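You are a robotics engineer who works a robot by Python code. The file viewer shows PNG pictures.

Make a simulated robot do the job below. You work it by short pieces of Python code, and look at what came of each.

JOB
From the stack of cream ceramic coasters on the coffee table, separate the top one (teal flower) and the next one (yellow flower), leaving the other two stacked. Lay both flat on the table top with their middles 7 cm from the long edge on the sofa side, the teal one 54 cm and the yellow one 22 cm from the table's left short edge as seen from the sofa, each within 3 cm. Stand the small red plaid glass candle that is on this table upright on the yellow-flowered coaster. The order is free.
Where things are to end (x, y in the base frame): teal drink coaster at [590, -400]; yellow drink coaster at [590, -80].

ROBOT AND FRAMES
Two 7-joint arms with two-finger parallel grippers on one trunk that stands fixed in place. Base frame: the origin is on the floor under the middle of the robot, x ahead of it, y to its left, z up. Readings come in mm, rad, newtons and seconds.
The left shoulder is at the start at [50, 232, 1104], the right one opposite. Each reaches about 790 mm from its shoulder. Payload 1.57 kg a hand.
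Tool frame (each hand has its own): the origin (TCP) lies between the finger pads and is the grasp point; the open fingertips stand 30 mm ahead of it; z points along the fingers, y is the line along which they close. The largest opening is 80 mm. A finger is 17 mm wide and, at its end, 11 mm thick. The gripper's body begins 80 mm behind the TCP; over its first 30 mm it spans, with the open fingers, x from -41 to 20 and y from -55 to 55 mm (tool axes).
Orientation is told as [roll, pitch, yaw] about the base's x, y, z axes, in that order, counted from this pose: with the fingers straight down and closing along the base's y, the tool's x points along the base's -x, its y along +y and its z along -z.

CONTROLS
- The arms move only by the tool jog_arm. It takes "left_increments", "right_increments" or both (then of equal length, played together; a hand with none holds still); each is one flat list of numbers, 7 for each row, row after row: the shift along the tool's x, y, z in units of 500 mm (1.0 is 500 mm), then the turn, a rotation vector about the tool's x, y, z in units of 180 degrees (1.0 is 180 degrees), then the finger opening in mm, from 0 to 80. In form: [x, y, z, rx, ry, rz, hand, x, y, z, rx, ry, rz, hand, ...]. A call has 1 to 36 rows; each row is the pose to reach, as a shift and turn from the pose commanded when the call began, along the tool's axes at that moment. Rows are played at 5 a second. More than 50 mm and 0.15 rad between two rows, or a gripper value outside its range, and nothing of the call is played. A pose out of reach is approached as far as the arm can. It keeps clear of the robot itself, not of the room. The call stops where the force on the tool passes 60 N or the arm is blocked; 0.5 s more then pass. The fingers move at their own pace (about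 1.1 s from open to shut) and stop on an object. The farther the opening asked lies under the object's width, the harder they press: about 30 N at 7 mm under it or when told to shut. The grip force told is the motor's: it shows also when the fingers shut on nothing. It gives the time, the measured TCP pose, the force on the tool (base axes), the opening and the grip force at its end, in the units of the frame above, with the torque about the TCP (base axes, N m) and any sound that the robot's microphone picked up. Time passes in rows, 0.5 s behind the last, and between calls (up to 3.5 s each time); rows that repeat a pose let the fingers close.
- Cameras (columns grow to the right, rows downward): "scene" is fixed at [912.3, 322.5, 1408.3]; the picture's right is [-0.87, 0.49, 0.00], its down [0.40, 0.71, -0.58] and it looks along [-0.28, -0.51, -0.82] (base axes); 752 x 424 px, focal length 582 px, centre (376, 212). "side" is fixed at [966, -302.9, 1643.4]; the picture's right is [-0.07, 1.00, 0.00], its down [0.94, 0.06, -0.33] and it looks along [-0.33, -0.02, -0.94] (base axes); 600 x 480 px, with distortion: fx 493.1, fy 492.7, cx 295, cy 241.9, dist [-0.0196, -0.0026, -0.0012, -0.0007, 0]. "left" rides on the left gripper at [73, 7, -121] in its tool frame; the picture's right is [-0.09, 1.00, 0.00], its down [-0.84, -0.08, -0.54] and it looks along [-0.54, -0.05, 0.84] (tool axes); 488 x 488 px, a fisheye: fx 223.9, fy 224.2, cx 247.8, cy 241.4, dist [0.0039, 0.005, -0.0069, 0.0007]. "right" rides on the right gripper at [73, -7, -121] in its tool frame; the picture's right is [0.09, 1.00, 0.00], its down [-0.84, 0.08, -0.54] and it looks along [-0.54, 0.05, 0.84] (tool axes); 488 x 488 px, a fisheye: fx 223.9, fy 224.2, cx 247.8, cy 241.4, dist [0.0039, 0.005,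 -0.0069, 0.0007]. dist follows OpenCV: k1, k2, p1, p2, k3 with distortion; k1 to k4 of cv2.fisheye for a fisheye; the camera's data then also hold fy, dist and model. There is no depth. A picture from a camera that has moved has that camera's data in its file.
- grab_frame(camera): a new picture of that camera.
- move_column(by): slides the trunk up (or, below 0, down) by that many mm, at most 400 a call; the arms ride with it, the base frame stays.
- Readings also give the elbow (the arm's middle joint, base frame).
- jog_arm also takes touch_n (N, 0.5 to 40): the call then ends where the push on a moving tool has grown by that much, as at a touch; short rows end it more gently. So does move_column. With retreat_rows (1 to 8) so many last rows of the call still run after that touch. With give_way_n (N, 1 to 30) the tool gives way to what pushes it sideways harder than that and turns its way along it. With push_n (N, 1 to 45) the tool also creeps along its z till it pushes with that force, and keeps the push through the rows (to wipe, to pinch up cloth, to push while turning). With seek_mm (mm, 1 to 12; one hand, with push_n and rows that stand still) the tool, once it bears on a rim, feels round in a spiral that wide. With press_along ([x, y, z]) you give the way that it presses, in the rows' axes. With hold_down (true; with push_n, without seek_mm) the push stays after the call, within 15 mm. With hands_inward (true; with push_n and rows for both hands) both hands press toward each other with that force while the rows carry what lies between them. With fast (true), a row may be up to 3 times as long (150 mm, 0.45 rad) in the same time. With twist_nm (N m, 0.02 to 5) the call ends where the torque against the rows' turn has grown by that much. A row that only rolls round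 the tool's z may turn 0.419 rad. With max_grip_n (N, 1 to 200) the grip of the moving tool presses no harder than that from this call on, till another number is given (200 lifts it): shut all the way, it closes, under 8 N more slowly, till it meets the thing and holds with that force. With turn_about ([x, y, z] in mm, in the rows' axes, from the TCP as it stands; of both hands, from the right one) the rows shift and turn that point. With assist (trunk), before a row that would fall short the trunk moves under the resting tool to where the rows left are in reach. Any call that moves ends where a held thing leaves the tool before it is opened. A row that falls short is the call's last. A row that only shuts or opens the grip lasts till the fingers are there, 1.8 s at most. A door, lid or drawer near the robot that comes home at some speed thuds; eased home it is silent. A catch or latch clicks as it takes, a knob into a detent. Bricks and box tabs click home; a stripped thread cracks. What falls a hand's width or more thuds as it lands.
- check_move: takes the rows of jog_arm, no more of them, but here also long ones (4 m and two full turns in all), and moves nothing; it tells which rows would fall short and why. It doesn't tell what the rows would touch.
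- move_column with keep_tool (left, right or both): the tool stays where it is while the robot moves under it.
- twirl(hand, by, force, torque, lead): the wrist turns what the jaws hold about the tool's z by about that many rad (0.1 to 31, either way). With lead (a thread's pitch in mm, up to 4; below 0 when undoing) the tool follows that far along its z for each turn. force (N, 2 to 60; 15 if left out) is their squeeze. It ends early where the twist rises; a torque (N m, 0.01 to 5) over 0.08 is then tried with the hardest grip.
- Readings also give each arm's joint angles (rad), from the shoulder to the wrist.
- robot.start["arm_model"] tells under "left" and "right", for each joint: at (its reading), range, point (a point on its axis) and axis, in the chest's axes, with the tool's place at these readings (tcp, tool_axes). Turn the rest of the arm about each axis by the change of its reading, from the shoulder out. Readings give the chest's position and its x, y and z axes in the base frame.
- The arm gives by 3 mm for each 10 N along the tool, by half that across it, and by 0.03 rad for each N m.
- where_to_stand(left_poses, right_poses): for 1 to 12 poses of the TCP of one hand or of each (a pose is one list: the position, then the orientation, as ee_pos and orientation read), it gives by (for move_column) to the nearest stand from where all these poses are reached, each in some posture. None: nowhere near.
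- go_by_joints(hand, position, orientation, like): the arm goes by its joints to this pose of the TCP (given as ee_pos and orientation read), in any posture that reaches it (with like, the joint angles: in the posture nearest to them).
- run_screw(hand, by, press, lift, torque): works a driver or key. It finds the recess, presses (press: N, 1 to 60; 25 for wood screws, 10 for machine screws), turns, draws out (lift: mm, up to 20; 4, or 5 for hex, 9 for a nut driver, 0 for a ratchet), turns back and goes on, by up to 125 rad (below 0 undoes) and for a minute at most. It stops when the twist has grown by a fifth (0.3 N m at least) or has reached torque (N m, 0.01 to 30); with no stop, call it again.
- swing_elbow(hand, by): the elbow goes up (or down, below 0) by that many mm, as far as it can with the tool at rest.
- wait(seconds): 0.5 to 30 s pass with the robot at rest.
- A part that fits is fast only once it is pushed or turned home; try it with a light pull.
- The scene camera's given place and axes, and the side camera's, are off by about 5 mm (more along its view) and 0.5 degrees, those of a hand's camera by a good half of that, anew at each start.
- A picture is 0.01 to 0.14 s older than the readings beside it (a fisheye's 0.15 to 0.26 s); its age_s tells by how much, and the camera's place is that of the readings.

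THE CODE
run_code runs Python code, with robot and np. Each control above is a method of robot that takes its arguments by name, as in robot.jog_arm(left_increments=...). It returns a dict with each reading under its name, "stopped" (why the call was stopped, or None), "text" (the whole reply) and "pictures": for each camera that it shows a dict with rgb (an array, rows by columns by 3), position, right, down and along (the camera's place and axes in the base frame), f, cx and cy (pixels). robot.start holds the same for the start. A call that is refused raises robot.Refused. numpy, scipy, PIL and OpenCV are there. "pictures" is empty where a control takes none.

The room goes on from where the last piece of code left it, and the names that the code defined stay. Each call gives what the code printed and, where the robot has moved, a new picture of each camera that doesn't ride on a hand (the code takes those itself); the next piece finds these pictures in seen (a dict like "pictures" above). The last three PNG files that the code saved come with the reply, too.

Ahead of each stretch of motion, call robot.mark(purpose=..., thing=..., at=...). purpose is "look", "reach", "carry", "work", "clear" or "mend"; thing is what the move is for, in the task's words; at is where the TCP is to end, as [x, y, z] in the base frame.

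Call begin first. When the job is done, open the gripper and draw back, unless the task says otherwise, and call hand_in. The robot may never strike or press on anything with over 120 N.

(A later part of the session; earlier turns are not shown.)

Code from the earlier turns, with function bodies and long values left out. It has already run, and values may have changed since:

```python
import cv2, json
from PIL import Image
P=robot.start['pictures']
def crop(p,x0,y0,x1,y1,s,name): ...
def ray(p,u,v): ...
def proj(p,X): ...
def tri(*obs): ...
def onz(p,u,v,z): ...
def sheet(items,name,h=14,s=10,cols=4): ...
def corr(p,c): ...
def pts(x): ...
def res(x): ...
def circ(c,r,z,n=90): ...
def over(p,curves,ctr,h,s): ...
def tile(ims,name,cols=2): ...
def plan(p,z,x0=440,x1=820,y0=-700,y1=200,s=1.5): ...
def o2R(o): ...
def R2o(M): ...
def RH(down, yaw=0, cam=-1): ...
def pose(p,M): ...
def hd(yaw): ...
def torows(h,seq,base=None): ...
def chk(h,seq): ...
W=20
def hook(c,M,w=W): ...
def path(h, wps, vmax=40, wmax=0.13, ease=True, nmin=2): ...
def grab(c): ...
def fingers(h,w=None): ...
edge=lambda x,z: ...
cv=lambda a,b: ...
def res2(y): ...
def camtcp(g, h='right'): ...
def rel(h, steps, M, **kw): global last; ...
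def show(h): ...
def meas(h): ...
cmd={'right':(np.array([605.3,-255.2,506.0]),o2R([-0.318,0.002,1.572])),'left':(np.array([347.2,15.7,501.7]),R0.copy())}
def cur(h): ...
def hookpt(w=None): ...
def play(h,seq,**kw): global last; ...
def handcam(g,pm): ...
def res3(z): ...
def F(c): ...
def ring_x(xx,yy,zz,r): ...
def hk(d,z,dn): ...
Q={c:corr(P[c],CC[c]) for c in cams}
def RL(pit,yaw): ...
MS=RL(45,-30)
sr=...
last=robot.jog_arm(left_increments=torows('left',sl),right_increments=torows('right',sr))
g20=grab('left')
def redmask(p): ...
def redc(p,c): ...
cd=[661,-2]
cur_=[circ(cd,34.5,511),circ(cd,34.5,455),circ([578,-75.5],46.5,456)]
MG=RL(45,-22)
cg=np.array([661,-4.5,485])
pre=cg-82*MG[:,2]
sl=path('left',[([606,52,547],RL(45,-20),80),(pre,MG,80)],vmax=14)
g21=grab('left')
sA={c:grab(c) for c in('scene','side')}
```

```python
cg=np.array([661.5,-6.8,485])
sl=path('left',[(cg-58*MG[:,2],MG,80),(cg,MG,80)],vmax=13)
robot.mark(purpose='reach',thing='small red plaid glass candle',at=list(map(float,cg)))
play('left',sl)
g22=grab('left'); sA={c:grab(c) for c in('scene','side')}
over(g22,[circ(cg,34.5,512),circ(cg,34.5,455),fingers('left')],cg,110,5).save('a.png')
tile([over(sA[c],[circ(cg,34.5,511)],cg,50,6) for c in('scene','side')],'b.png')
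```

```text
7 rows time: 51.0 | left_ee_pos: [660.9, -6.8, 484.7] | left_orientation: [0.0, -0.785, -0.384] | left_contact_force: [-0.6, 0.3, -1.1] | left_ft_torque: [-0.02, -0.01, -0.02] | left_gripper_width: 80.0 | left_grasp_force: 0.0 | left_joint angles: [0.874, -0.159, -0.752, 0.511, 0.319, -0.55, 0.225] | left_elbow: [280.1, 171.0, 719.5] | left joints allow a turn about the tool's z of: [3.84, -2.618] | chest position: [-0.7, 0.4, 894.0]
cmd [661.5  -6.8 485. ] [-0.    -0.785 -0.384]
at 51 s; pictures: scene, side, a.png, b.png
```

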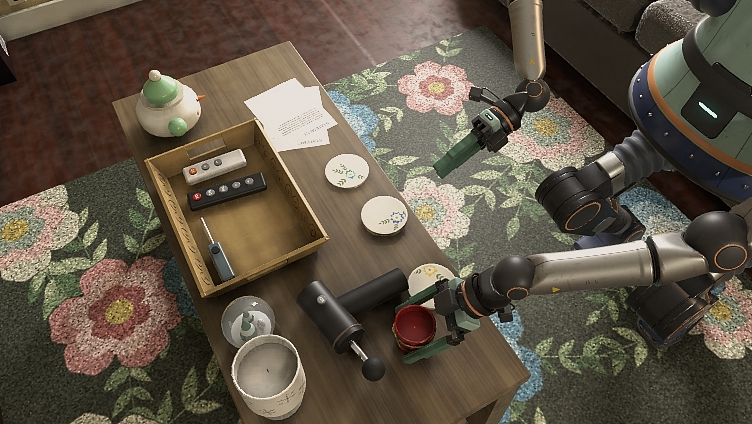

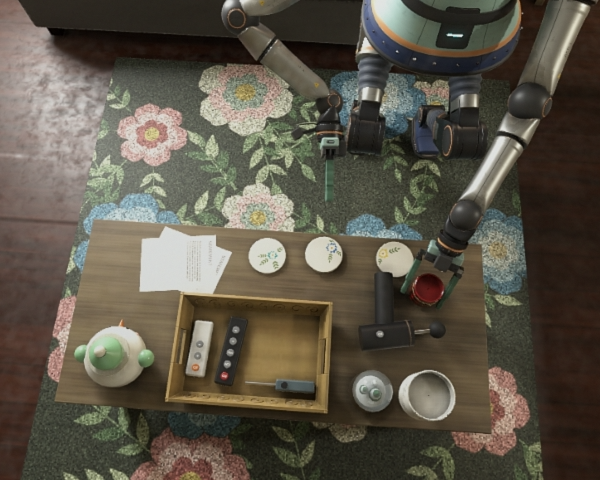

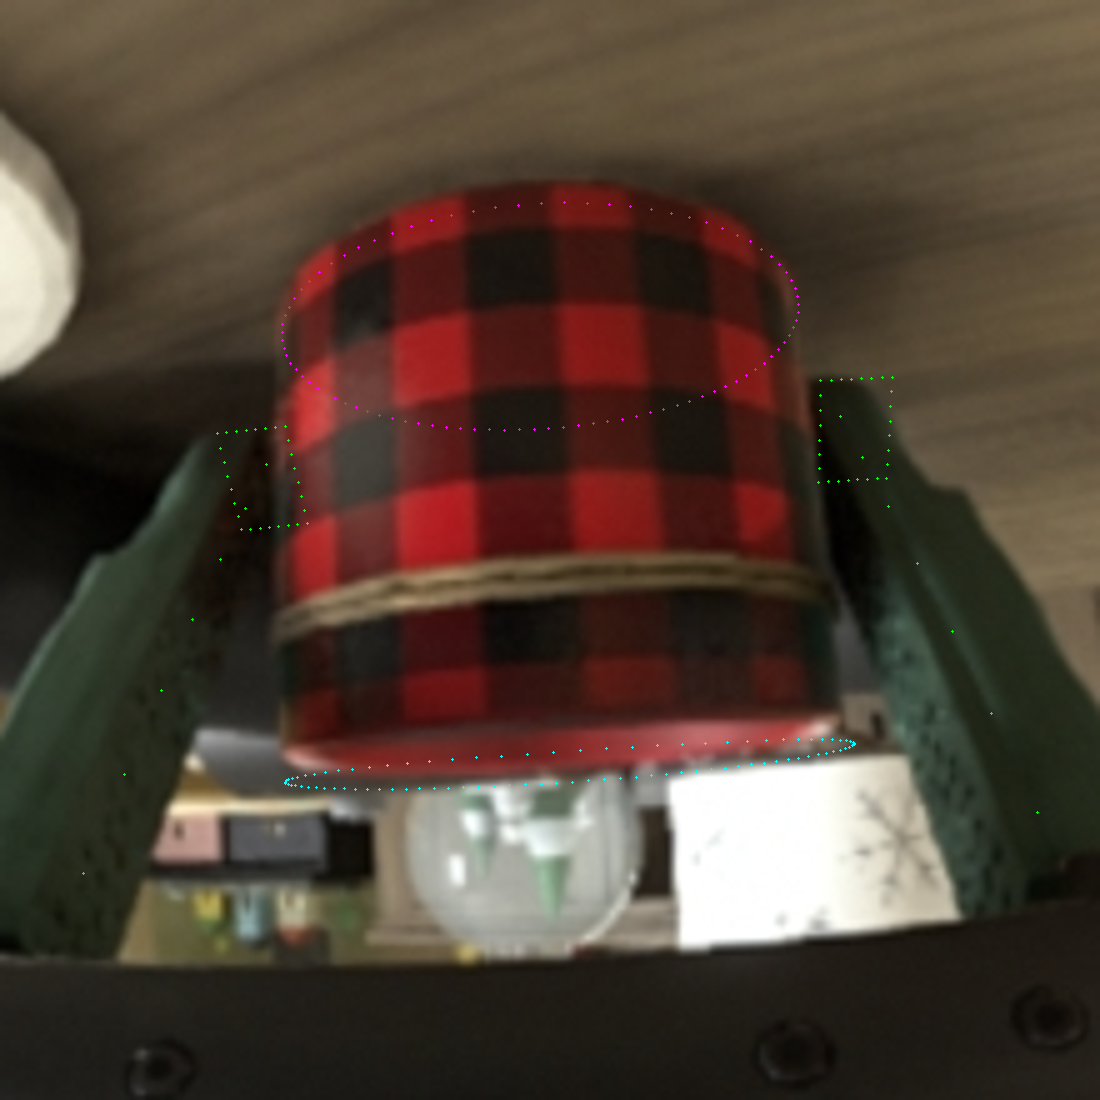

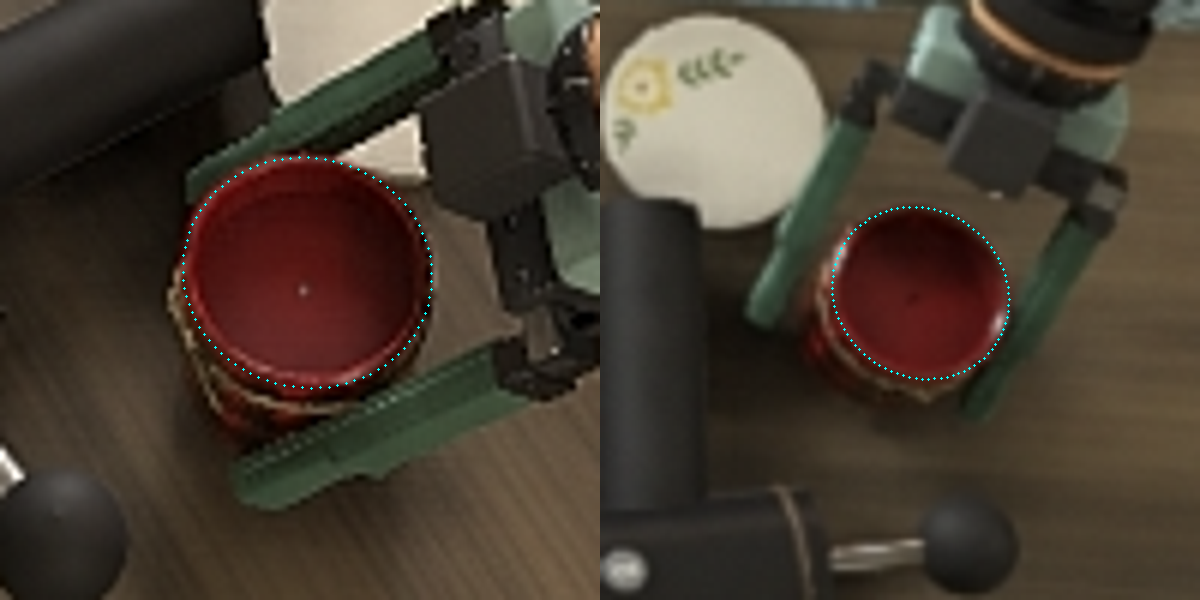

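```python
G=58
play('left',[(cg,MG,G)],max_grip_n=25)
assert 64<last['left_gripper_width']<76 and last['left_grasp_force']>12
MS=RL(45,-28); cs=np.array([577.5,-76,491])
sl=path('left',[(cg+[-2,0.5,18],MG,G),([612,-28,517],RL(45,-25),G),(cs+[1,2,19],MS,G),(cs+[0,0,6],MS,G)],vmax=17)
print(chk('left',sl))
robot.mark(purpose='carry',thing='small red plaid glass candle',at=list(map(float,cs)))
play('left',sl)
g23=grab('left'); sA={c:grab(c) for c in('scene','side')}
over(g23,[circ(cs,46.5,456)],cs,110,5).save('a.png')
tile([over(sA[c],[circ(cs,34.5,523),circ(cs,46.5,456)],cs,50,6) for c in('scene','side')]+[over(handcam(grab('right'),cmd['right']),[circ(cs,46.5,456)],cs,50,6)],'b.png')
```

```text
1 rows time: 51.9 | left_ee_pos: [661.0, -6.7, 485.1] | left_orientation: [-0.001, -0.785, -0.384] | left_contact_force: [0.1, 0.0, 0.5] | left_mean force: [0.15, 0.4, 0.25] | left_ft_torque: [-0.03, -0.03, 0.01] | left_gripper_width: 69.6 | left_grasp_force: 23.9 | left_joint angles: [0.874, -0.159, -0.752, 0.513, 0.319, -0.552, 0.227] | left_elbow: [280.1, 171.0, 719.5] | left joints allow a turn about the tool's z of: [3.84, -2.618] | chest position: [-0.7, 0.4, 894.0]
cmd [661.5  -6.8 485. ] [-0.    -0.785 -0.384]
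every row is in reach
11 rows time: 54.4 | left_ee_pos: [577.4, -77.6, 496.3] | left_orientation: [-0.003, -0.783, -0.485] | left_contact_force: [0.1, 0.7, -2.8] | left_ft_torque: [0.0, -0.05, 0.01] | left_gripper_width: 69.6 | left_grasp_force: 23.9 | left_joint angles: [0.716, -0.061, -1.002, 1.019, 0.202, -0.791, 0.518] | left_elbow: [250.4, 195.7, 678.8] | left joints allow a turn about the tool's z of: [4.887, 0.0] | chest position: [-0.6, 0.4, 894.1]
cmd [577.5 -76.  497. ] [-0.    -0.785 -0.489]
at 54 s; pictures: scene, side, a.png, b.png
```

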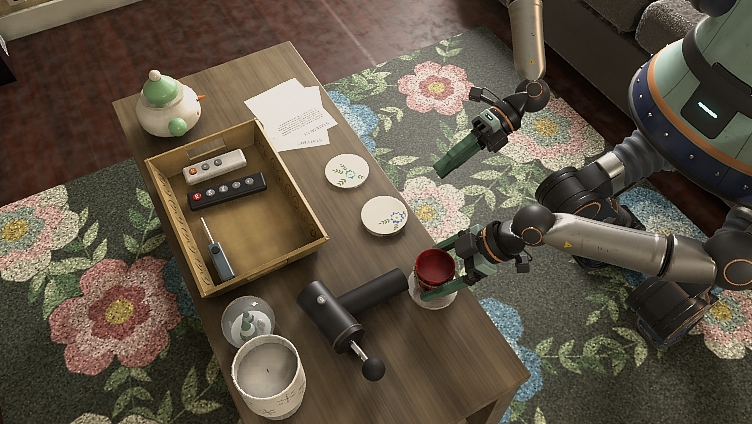

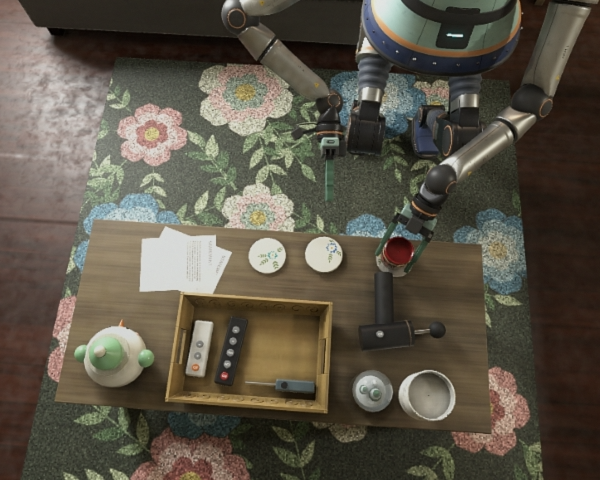

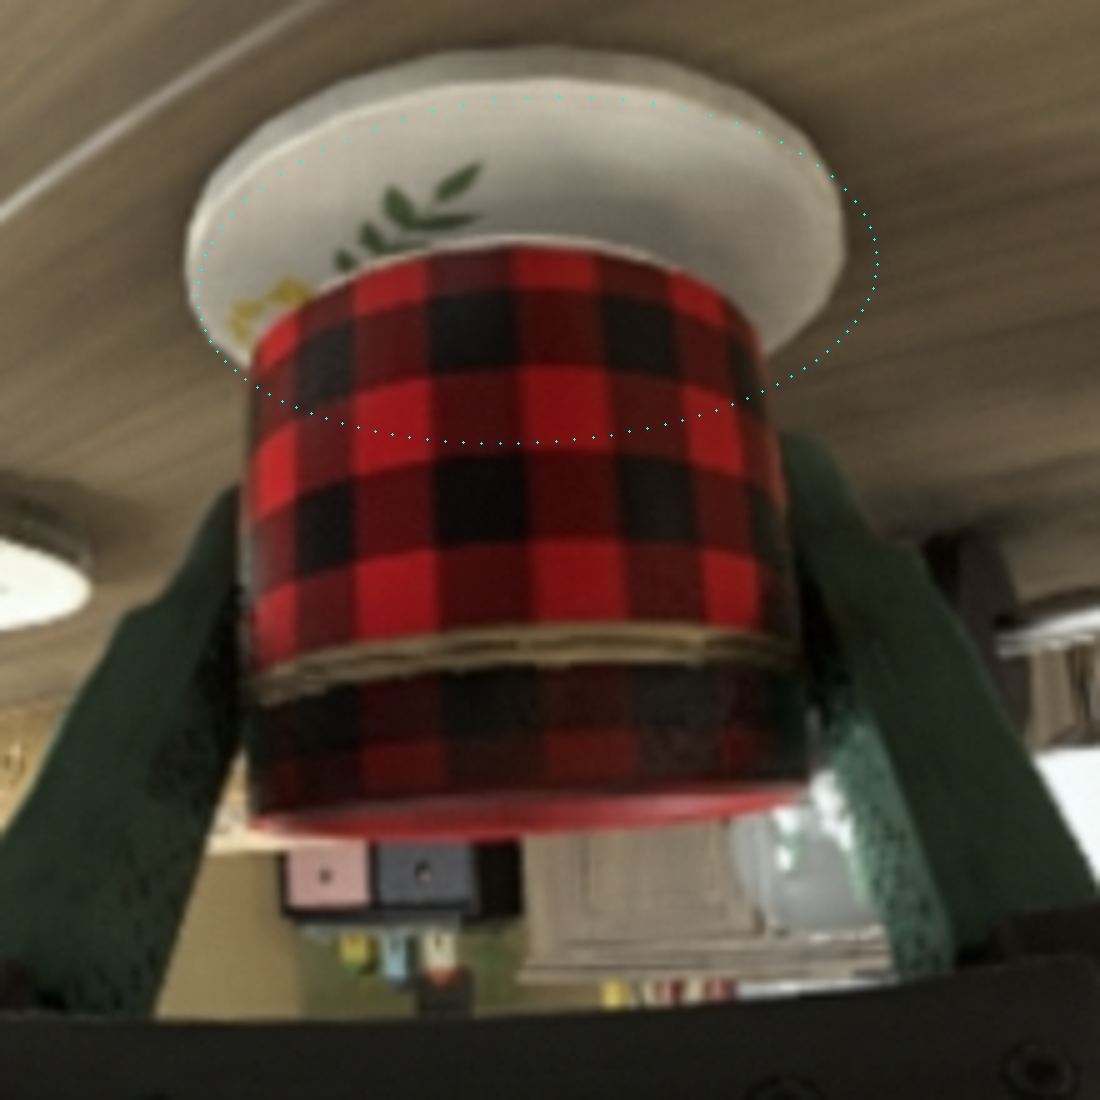

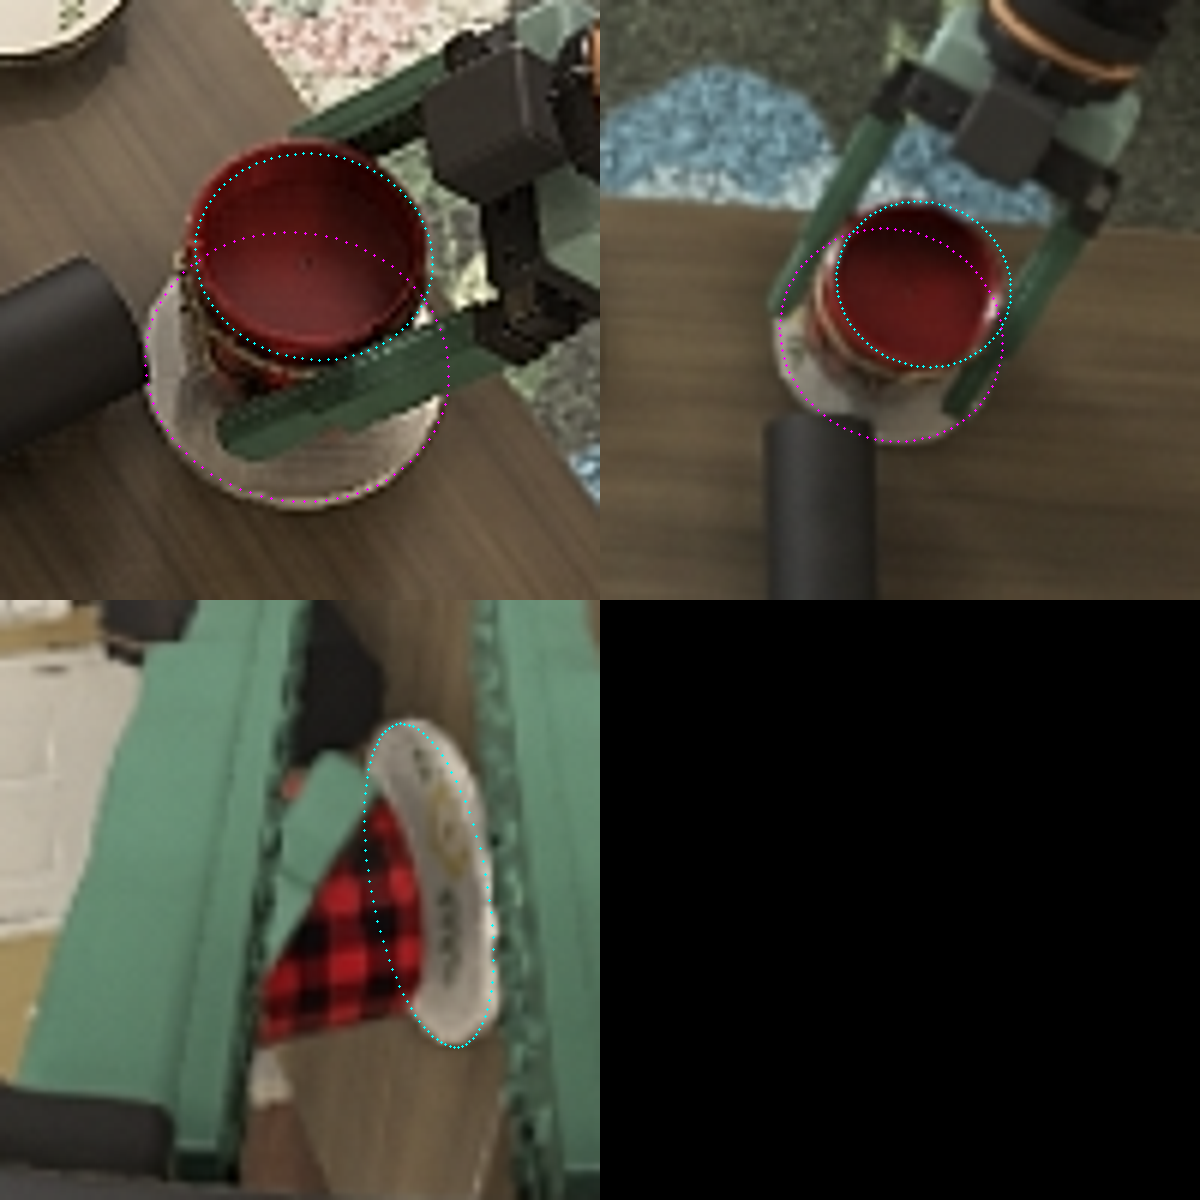

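```python
cs=np.array([576.5,-74.2,491])
sl=[(np.array([cs[0],cs[1],z]),MS,G) for z in(495.5,494,492.8,491.8,491,490.2,489.4,488.6,487.8,487)]
play('left',sl,touch_n=4)
g24=grab('left'); sA={c:grab(c) for c in('scene','side')}
over(g24,[],cs,110,5).save('a.png')
tile([over(sA[c],[circ([578,-76],34.5,516),circ([578,-76],46.5,456)],cs,50,6) for c in('scene','side')],'b.png')
```

```text
10 rows time: 56.7 | left_ee_pos: [576.4, -75.9, 489.7] | left_orientation: [-0.003, -0.786, -0.487] | left_contact_force: [0.2, -0.4, 0.2] | left_ft_torque: [0.03, -0.01, -0.02] | left_gripper_width: 69.6 | left_grasp_force: 23.5 | left_joint angles: [0.709, -0.058, -1.002, 1.009, 0.197, -0.773, 0.515] | left_elbow: [251.6, 197.4, 679.2] | left joints allow a turn about the tool's z of: [4.887, 0.0] | chest position: [-0.7, 0.4, 894.0] | stopped in row 9 (left hand): the force on the tool changed by as much as was asked; the commanded pose now lies on the row's line, as far along as the tool got
cmd [576.4 -75.9 489.7] [-0.    -0.785 -0.489]
at 57 s; pictures: scene, side, a.png, b.png
```

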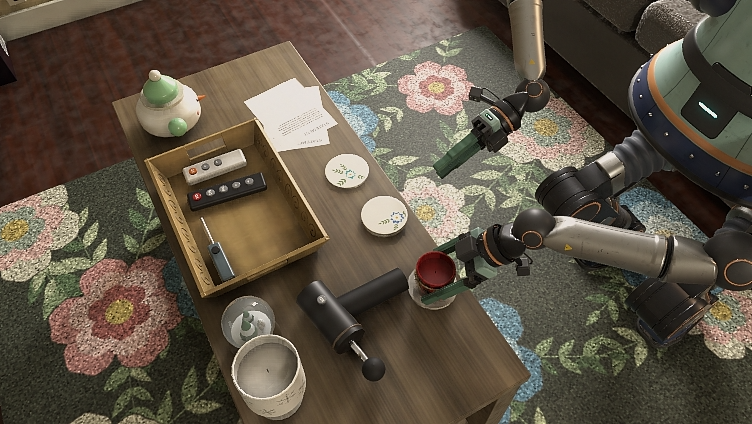

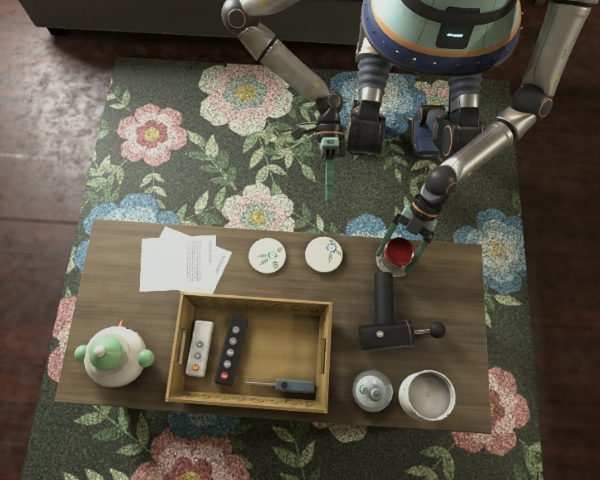

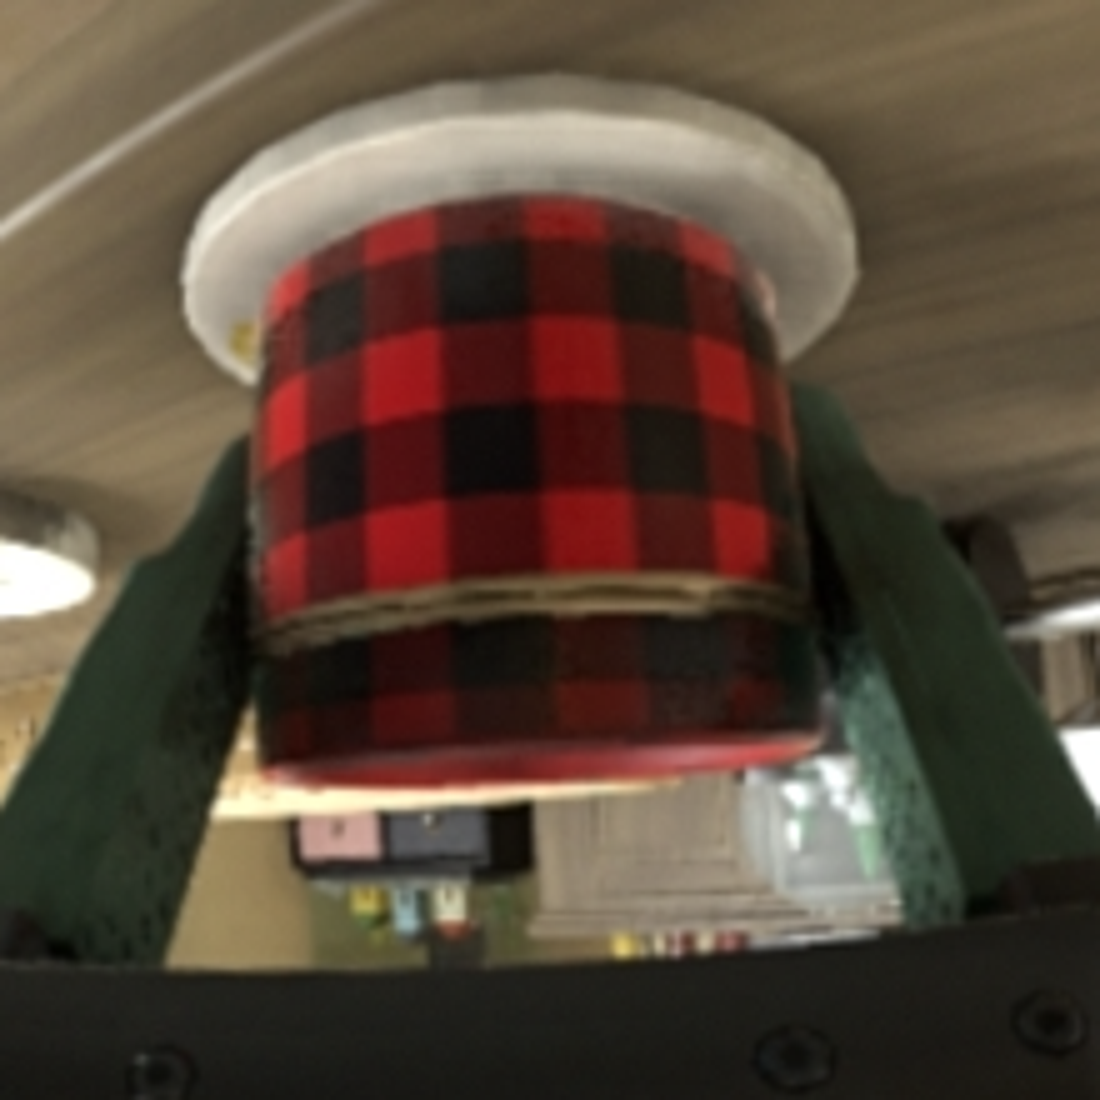

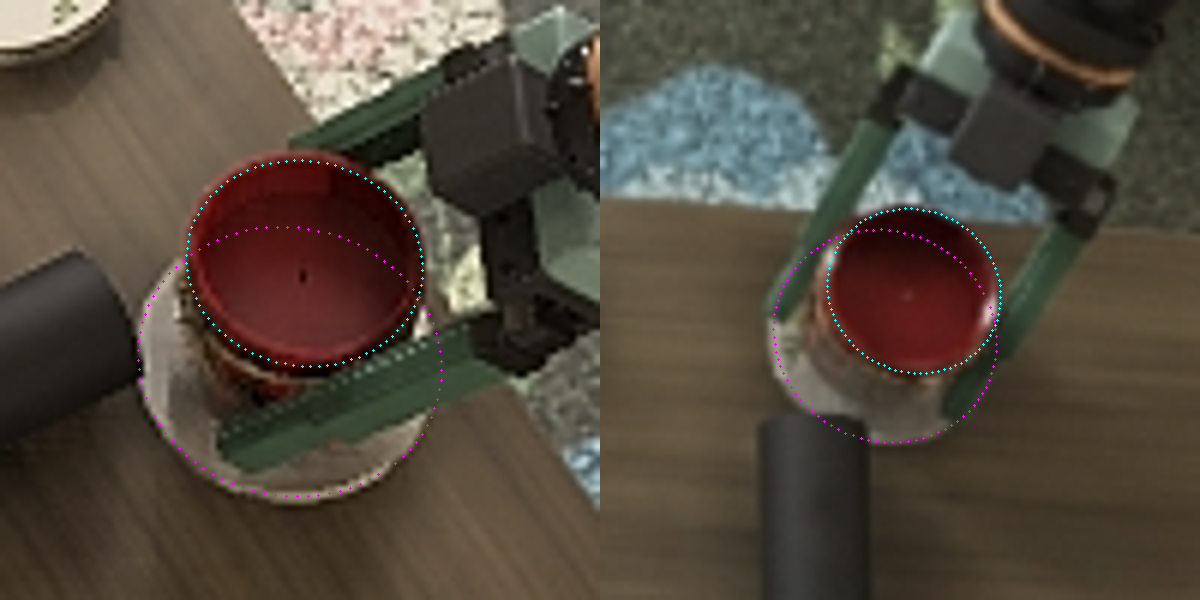

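```python
p,_=cmd['left']; end=p-165*MS[:,2]
sl=[(p,MS,80)]+path('left',[(end,MS,80)],vmax=26)
print(chk('left',sl))
robot.mark(purpose='clear',thing='small red plaid glass candle',at=list(map(float,end)))
pr,Mr=cmd['right']
last=robot.jog_arm(left_increments=torows('left',sl),right_increments=torows('right',[(pr,Mr,W)]+[(pr,Mr,80)]*(len(sl)-1))); print(last['text'])
cmd['left']=(end,MS)
sA={c:grab(c) for c in('scene','side')}
cur_=[circ([578,-77],34.5,516),circ([578,-76],46.5,456),circ([590,-398],46.5,456),circ([581,-255.5],46.5,462)]
tile([over(sA[c],cur_,[590,-235,470],100,4) for c in('scene','side')],'a.png')
plan(sA['side'],456).save('b.png')
tile([Image.fromarray(np.asarray(grab(c)['rgb']).astype(np.uint8)).resize((800,800),Image.BICUBIC) for c in('left','right')],'c.png')
```

```text
every row is in reach
time: 59.0
left_ee_pos: [472.8, -19.8, 607.5]
left_orientation: [-0.003, -0.786, -0.487]
left_contact_force: [-0.9, 0.7, 0.1]
left_ft_torque: [-0.02, 0.07, 0.03]
left_gripper_width: 80.1
left_grasp_force: 0.1
left_joint angles: [0.562, 0.236, -0.944, 1.897, 0.202, -1.335, 0.586]
left_elbow: [212.0, 282.5, 657.0]
right_ee_pos: [436.6, -253.6, 539.8]
right_orientation: [-1.188, 0.001, 1.642]
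right_contact_force: [0.1, -0.5, 0.1]
right_ft_torque: [0.02, 0.01, -0.01]
right_gripper_width: 79.7
right_grasp_force: 0.0
right_joint angles: [0.412, 1.091, -1.339, 2.039, -0.719, -0.932, 0.286]
right_elbow: [116.5, -481.8, 753.6]
left joints allow a turn about the tool's z of: [5.236, -1.047]
right joints allow a turn about the tool's z of: [5.061, -3.665]
trunk travel left (down, up): [-62.0, 380.0]
chest position: [-0.7, 0.4, 894.1]
chest axes: [[1.0, 0.0, 0.0], [0.0, 1.0, 0.0], [0.0, 0.0, 1.0]]
at 59 s; pictures: scene, side, a.png, b.png, c.png
```

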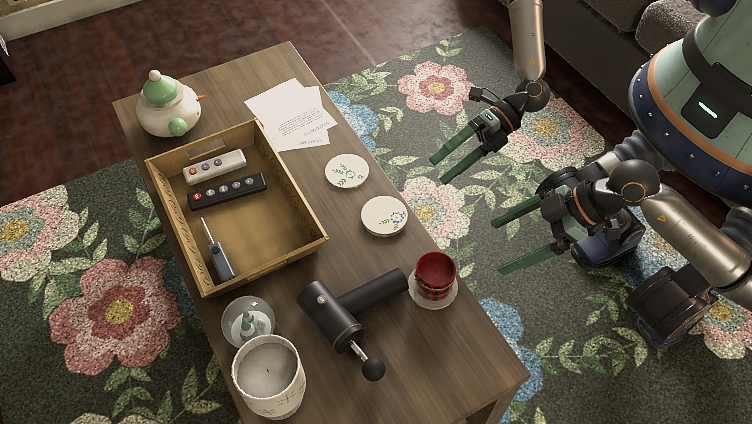

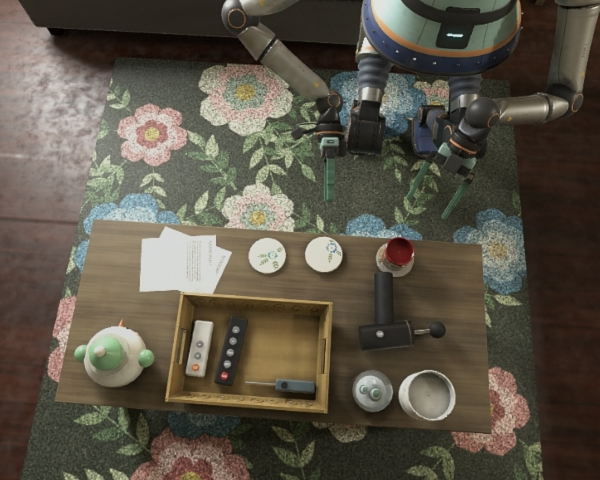

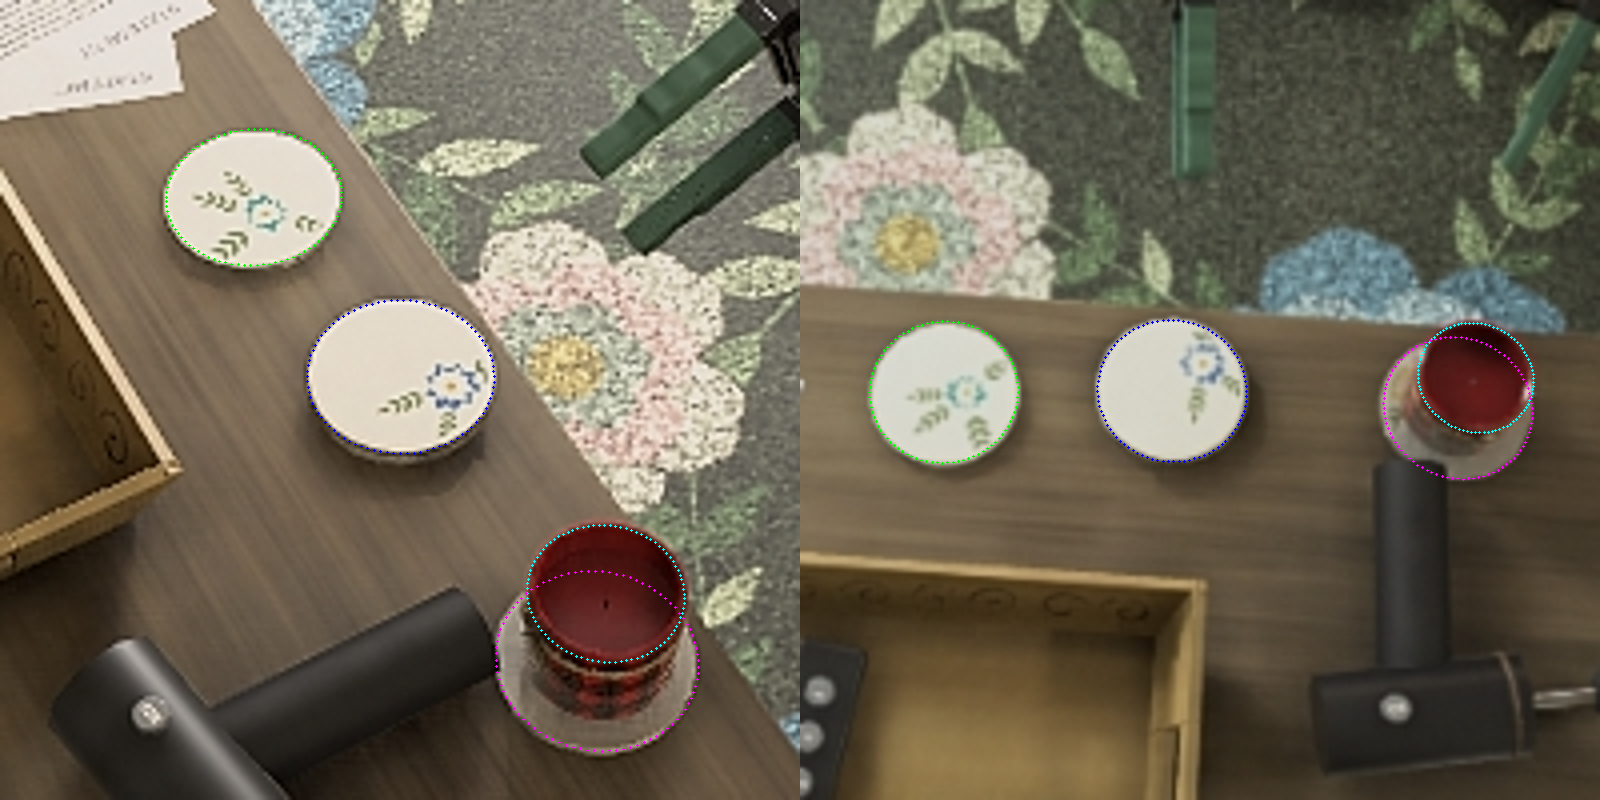

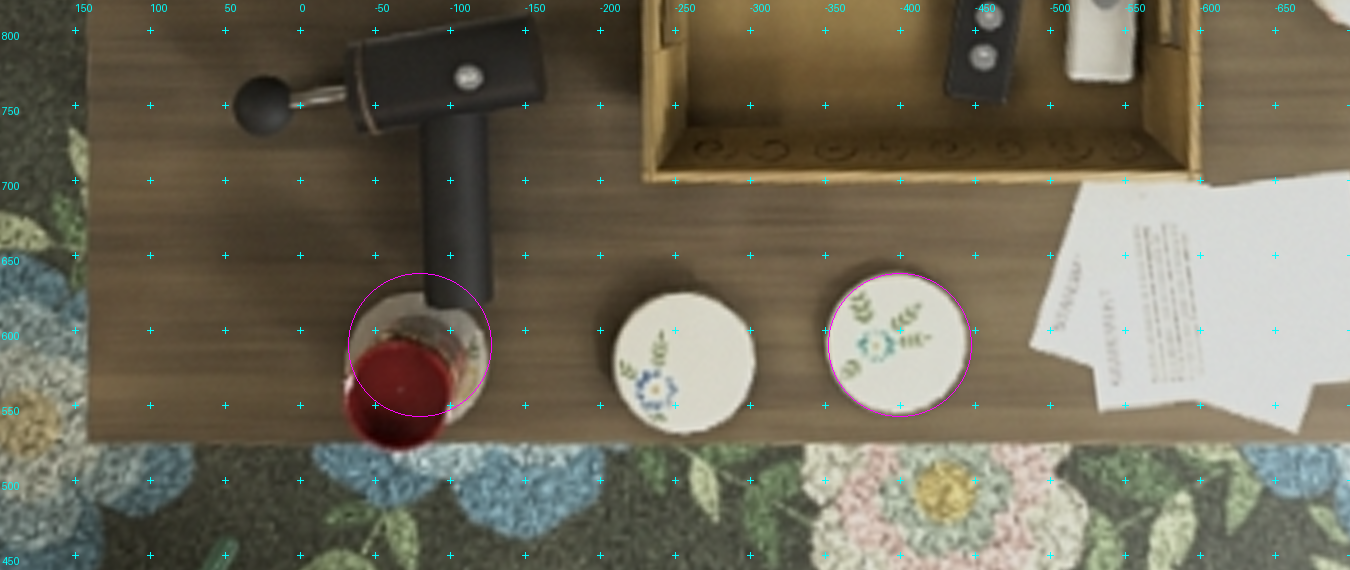

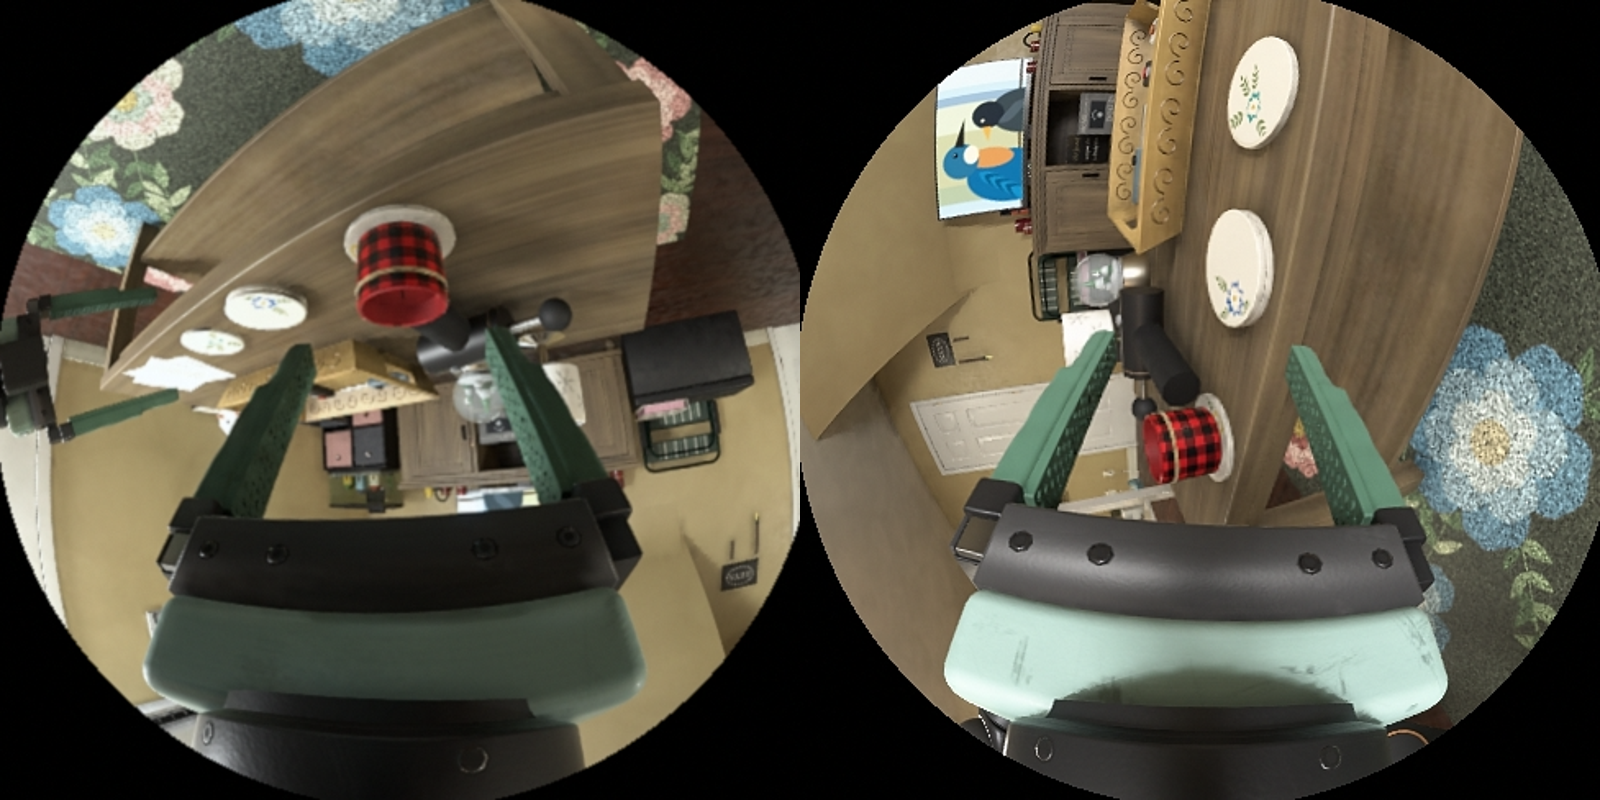

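Request:
hand_in()

```text
Handed in.
```

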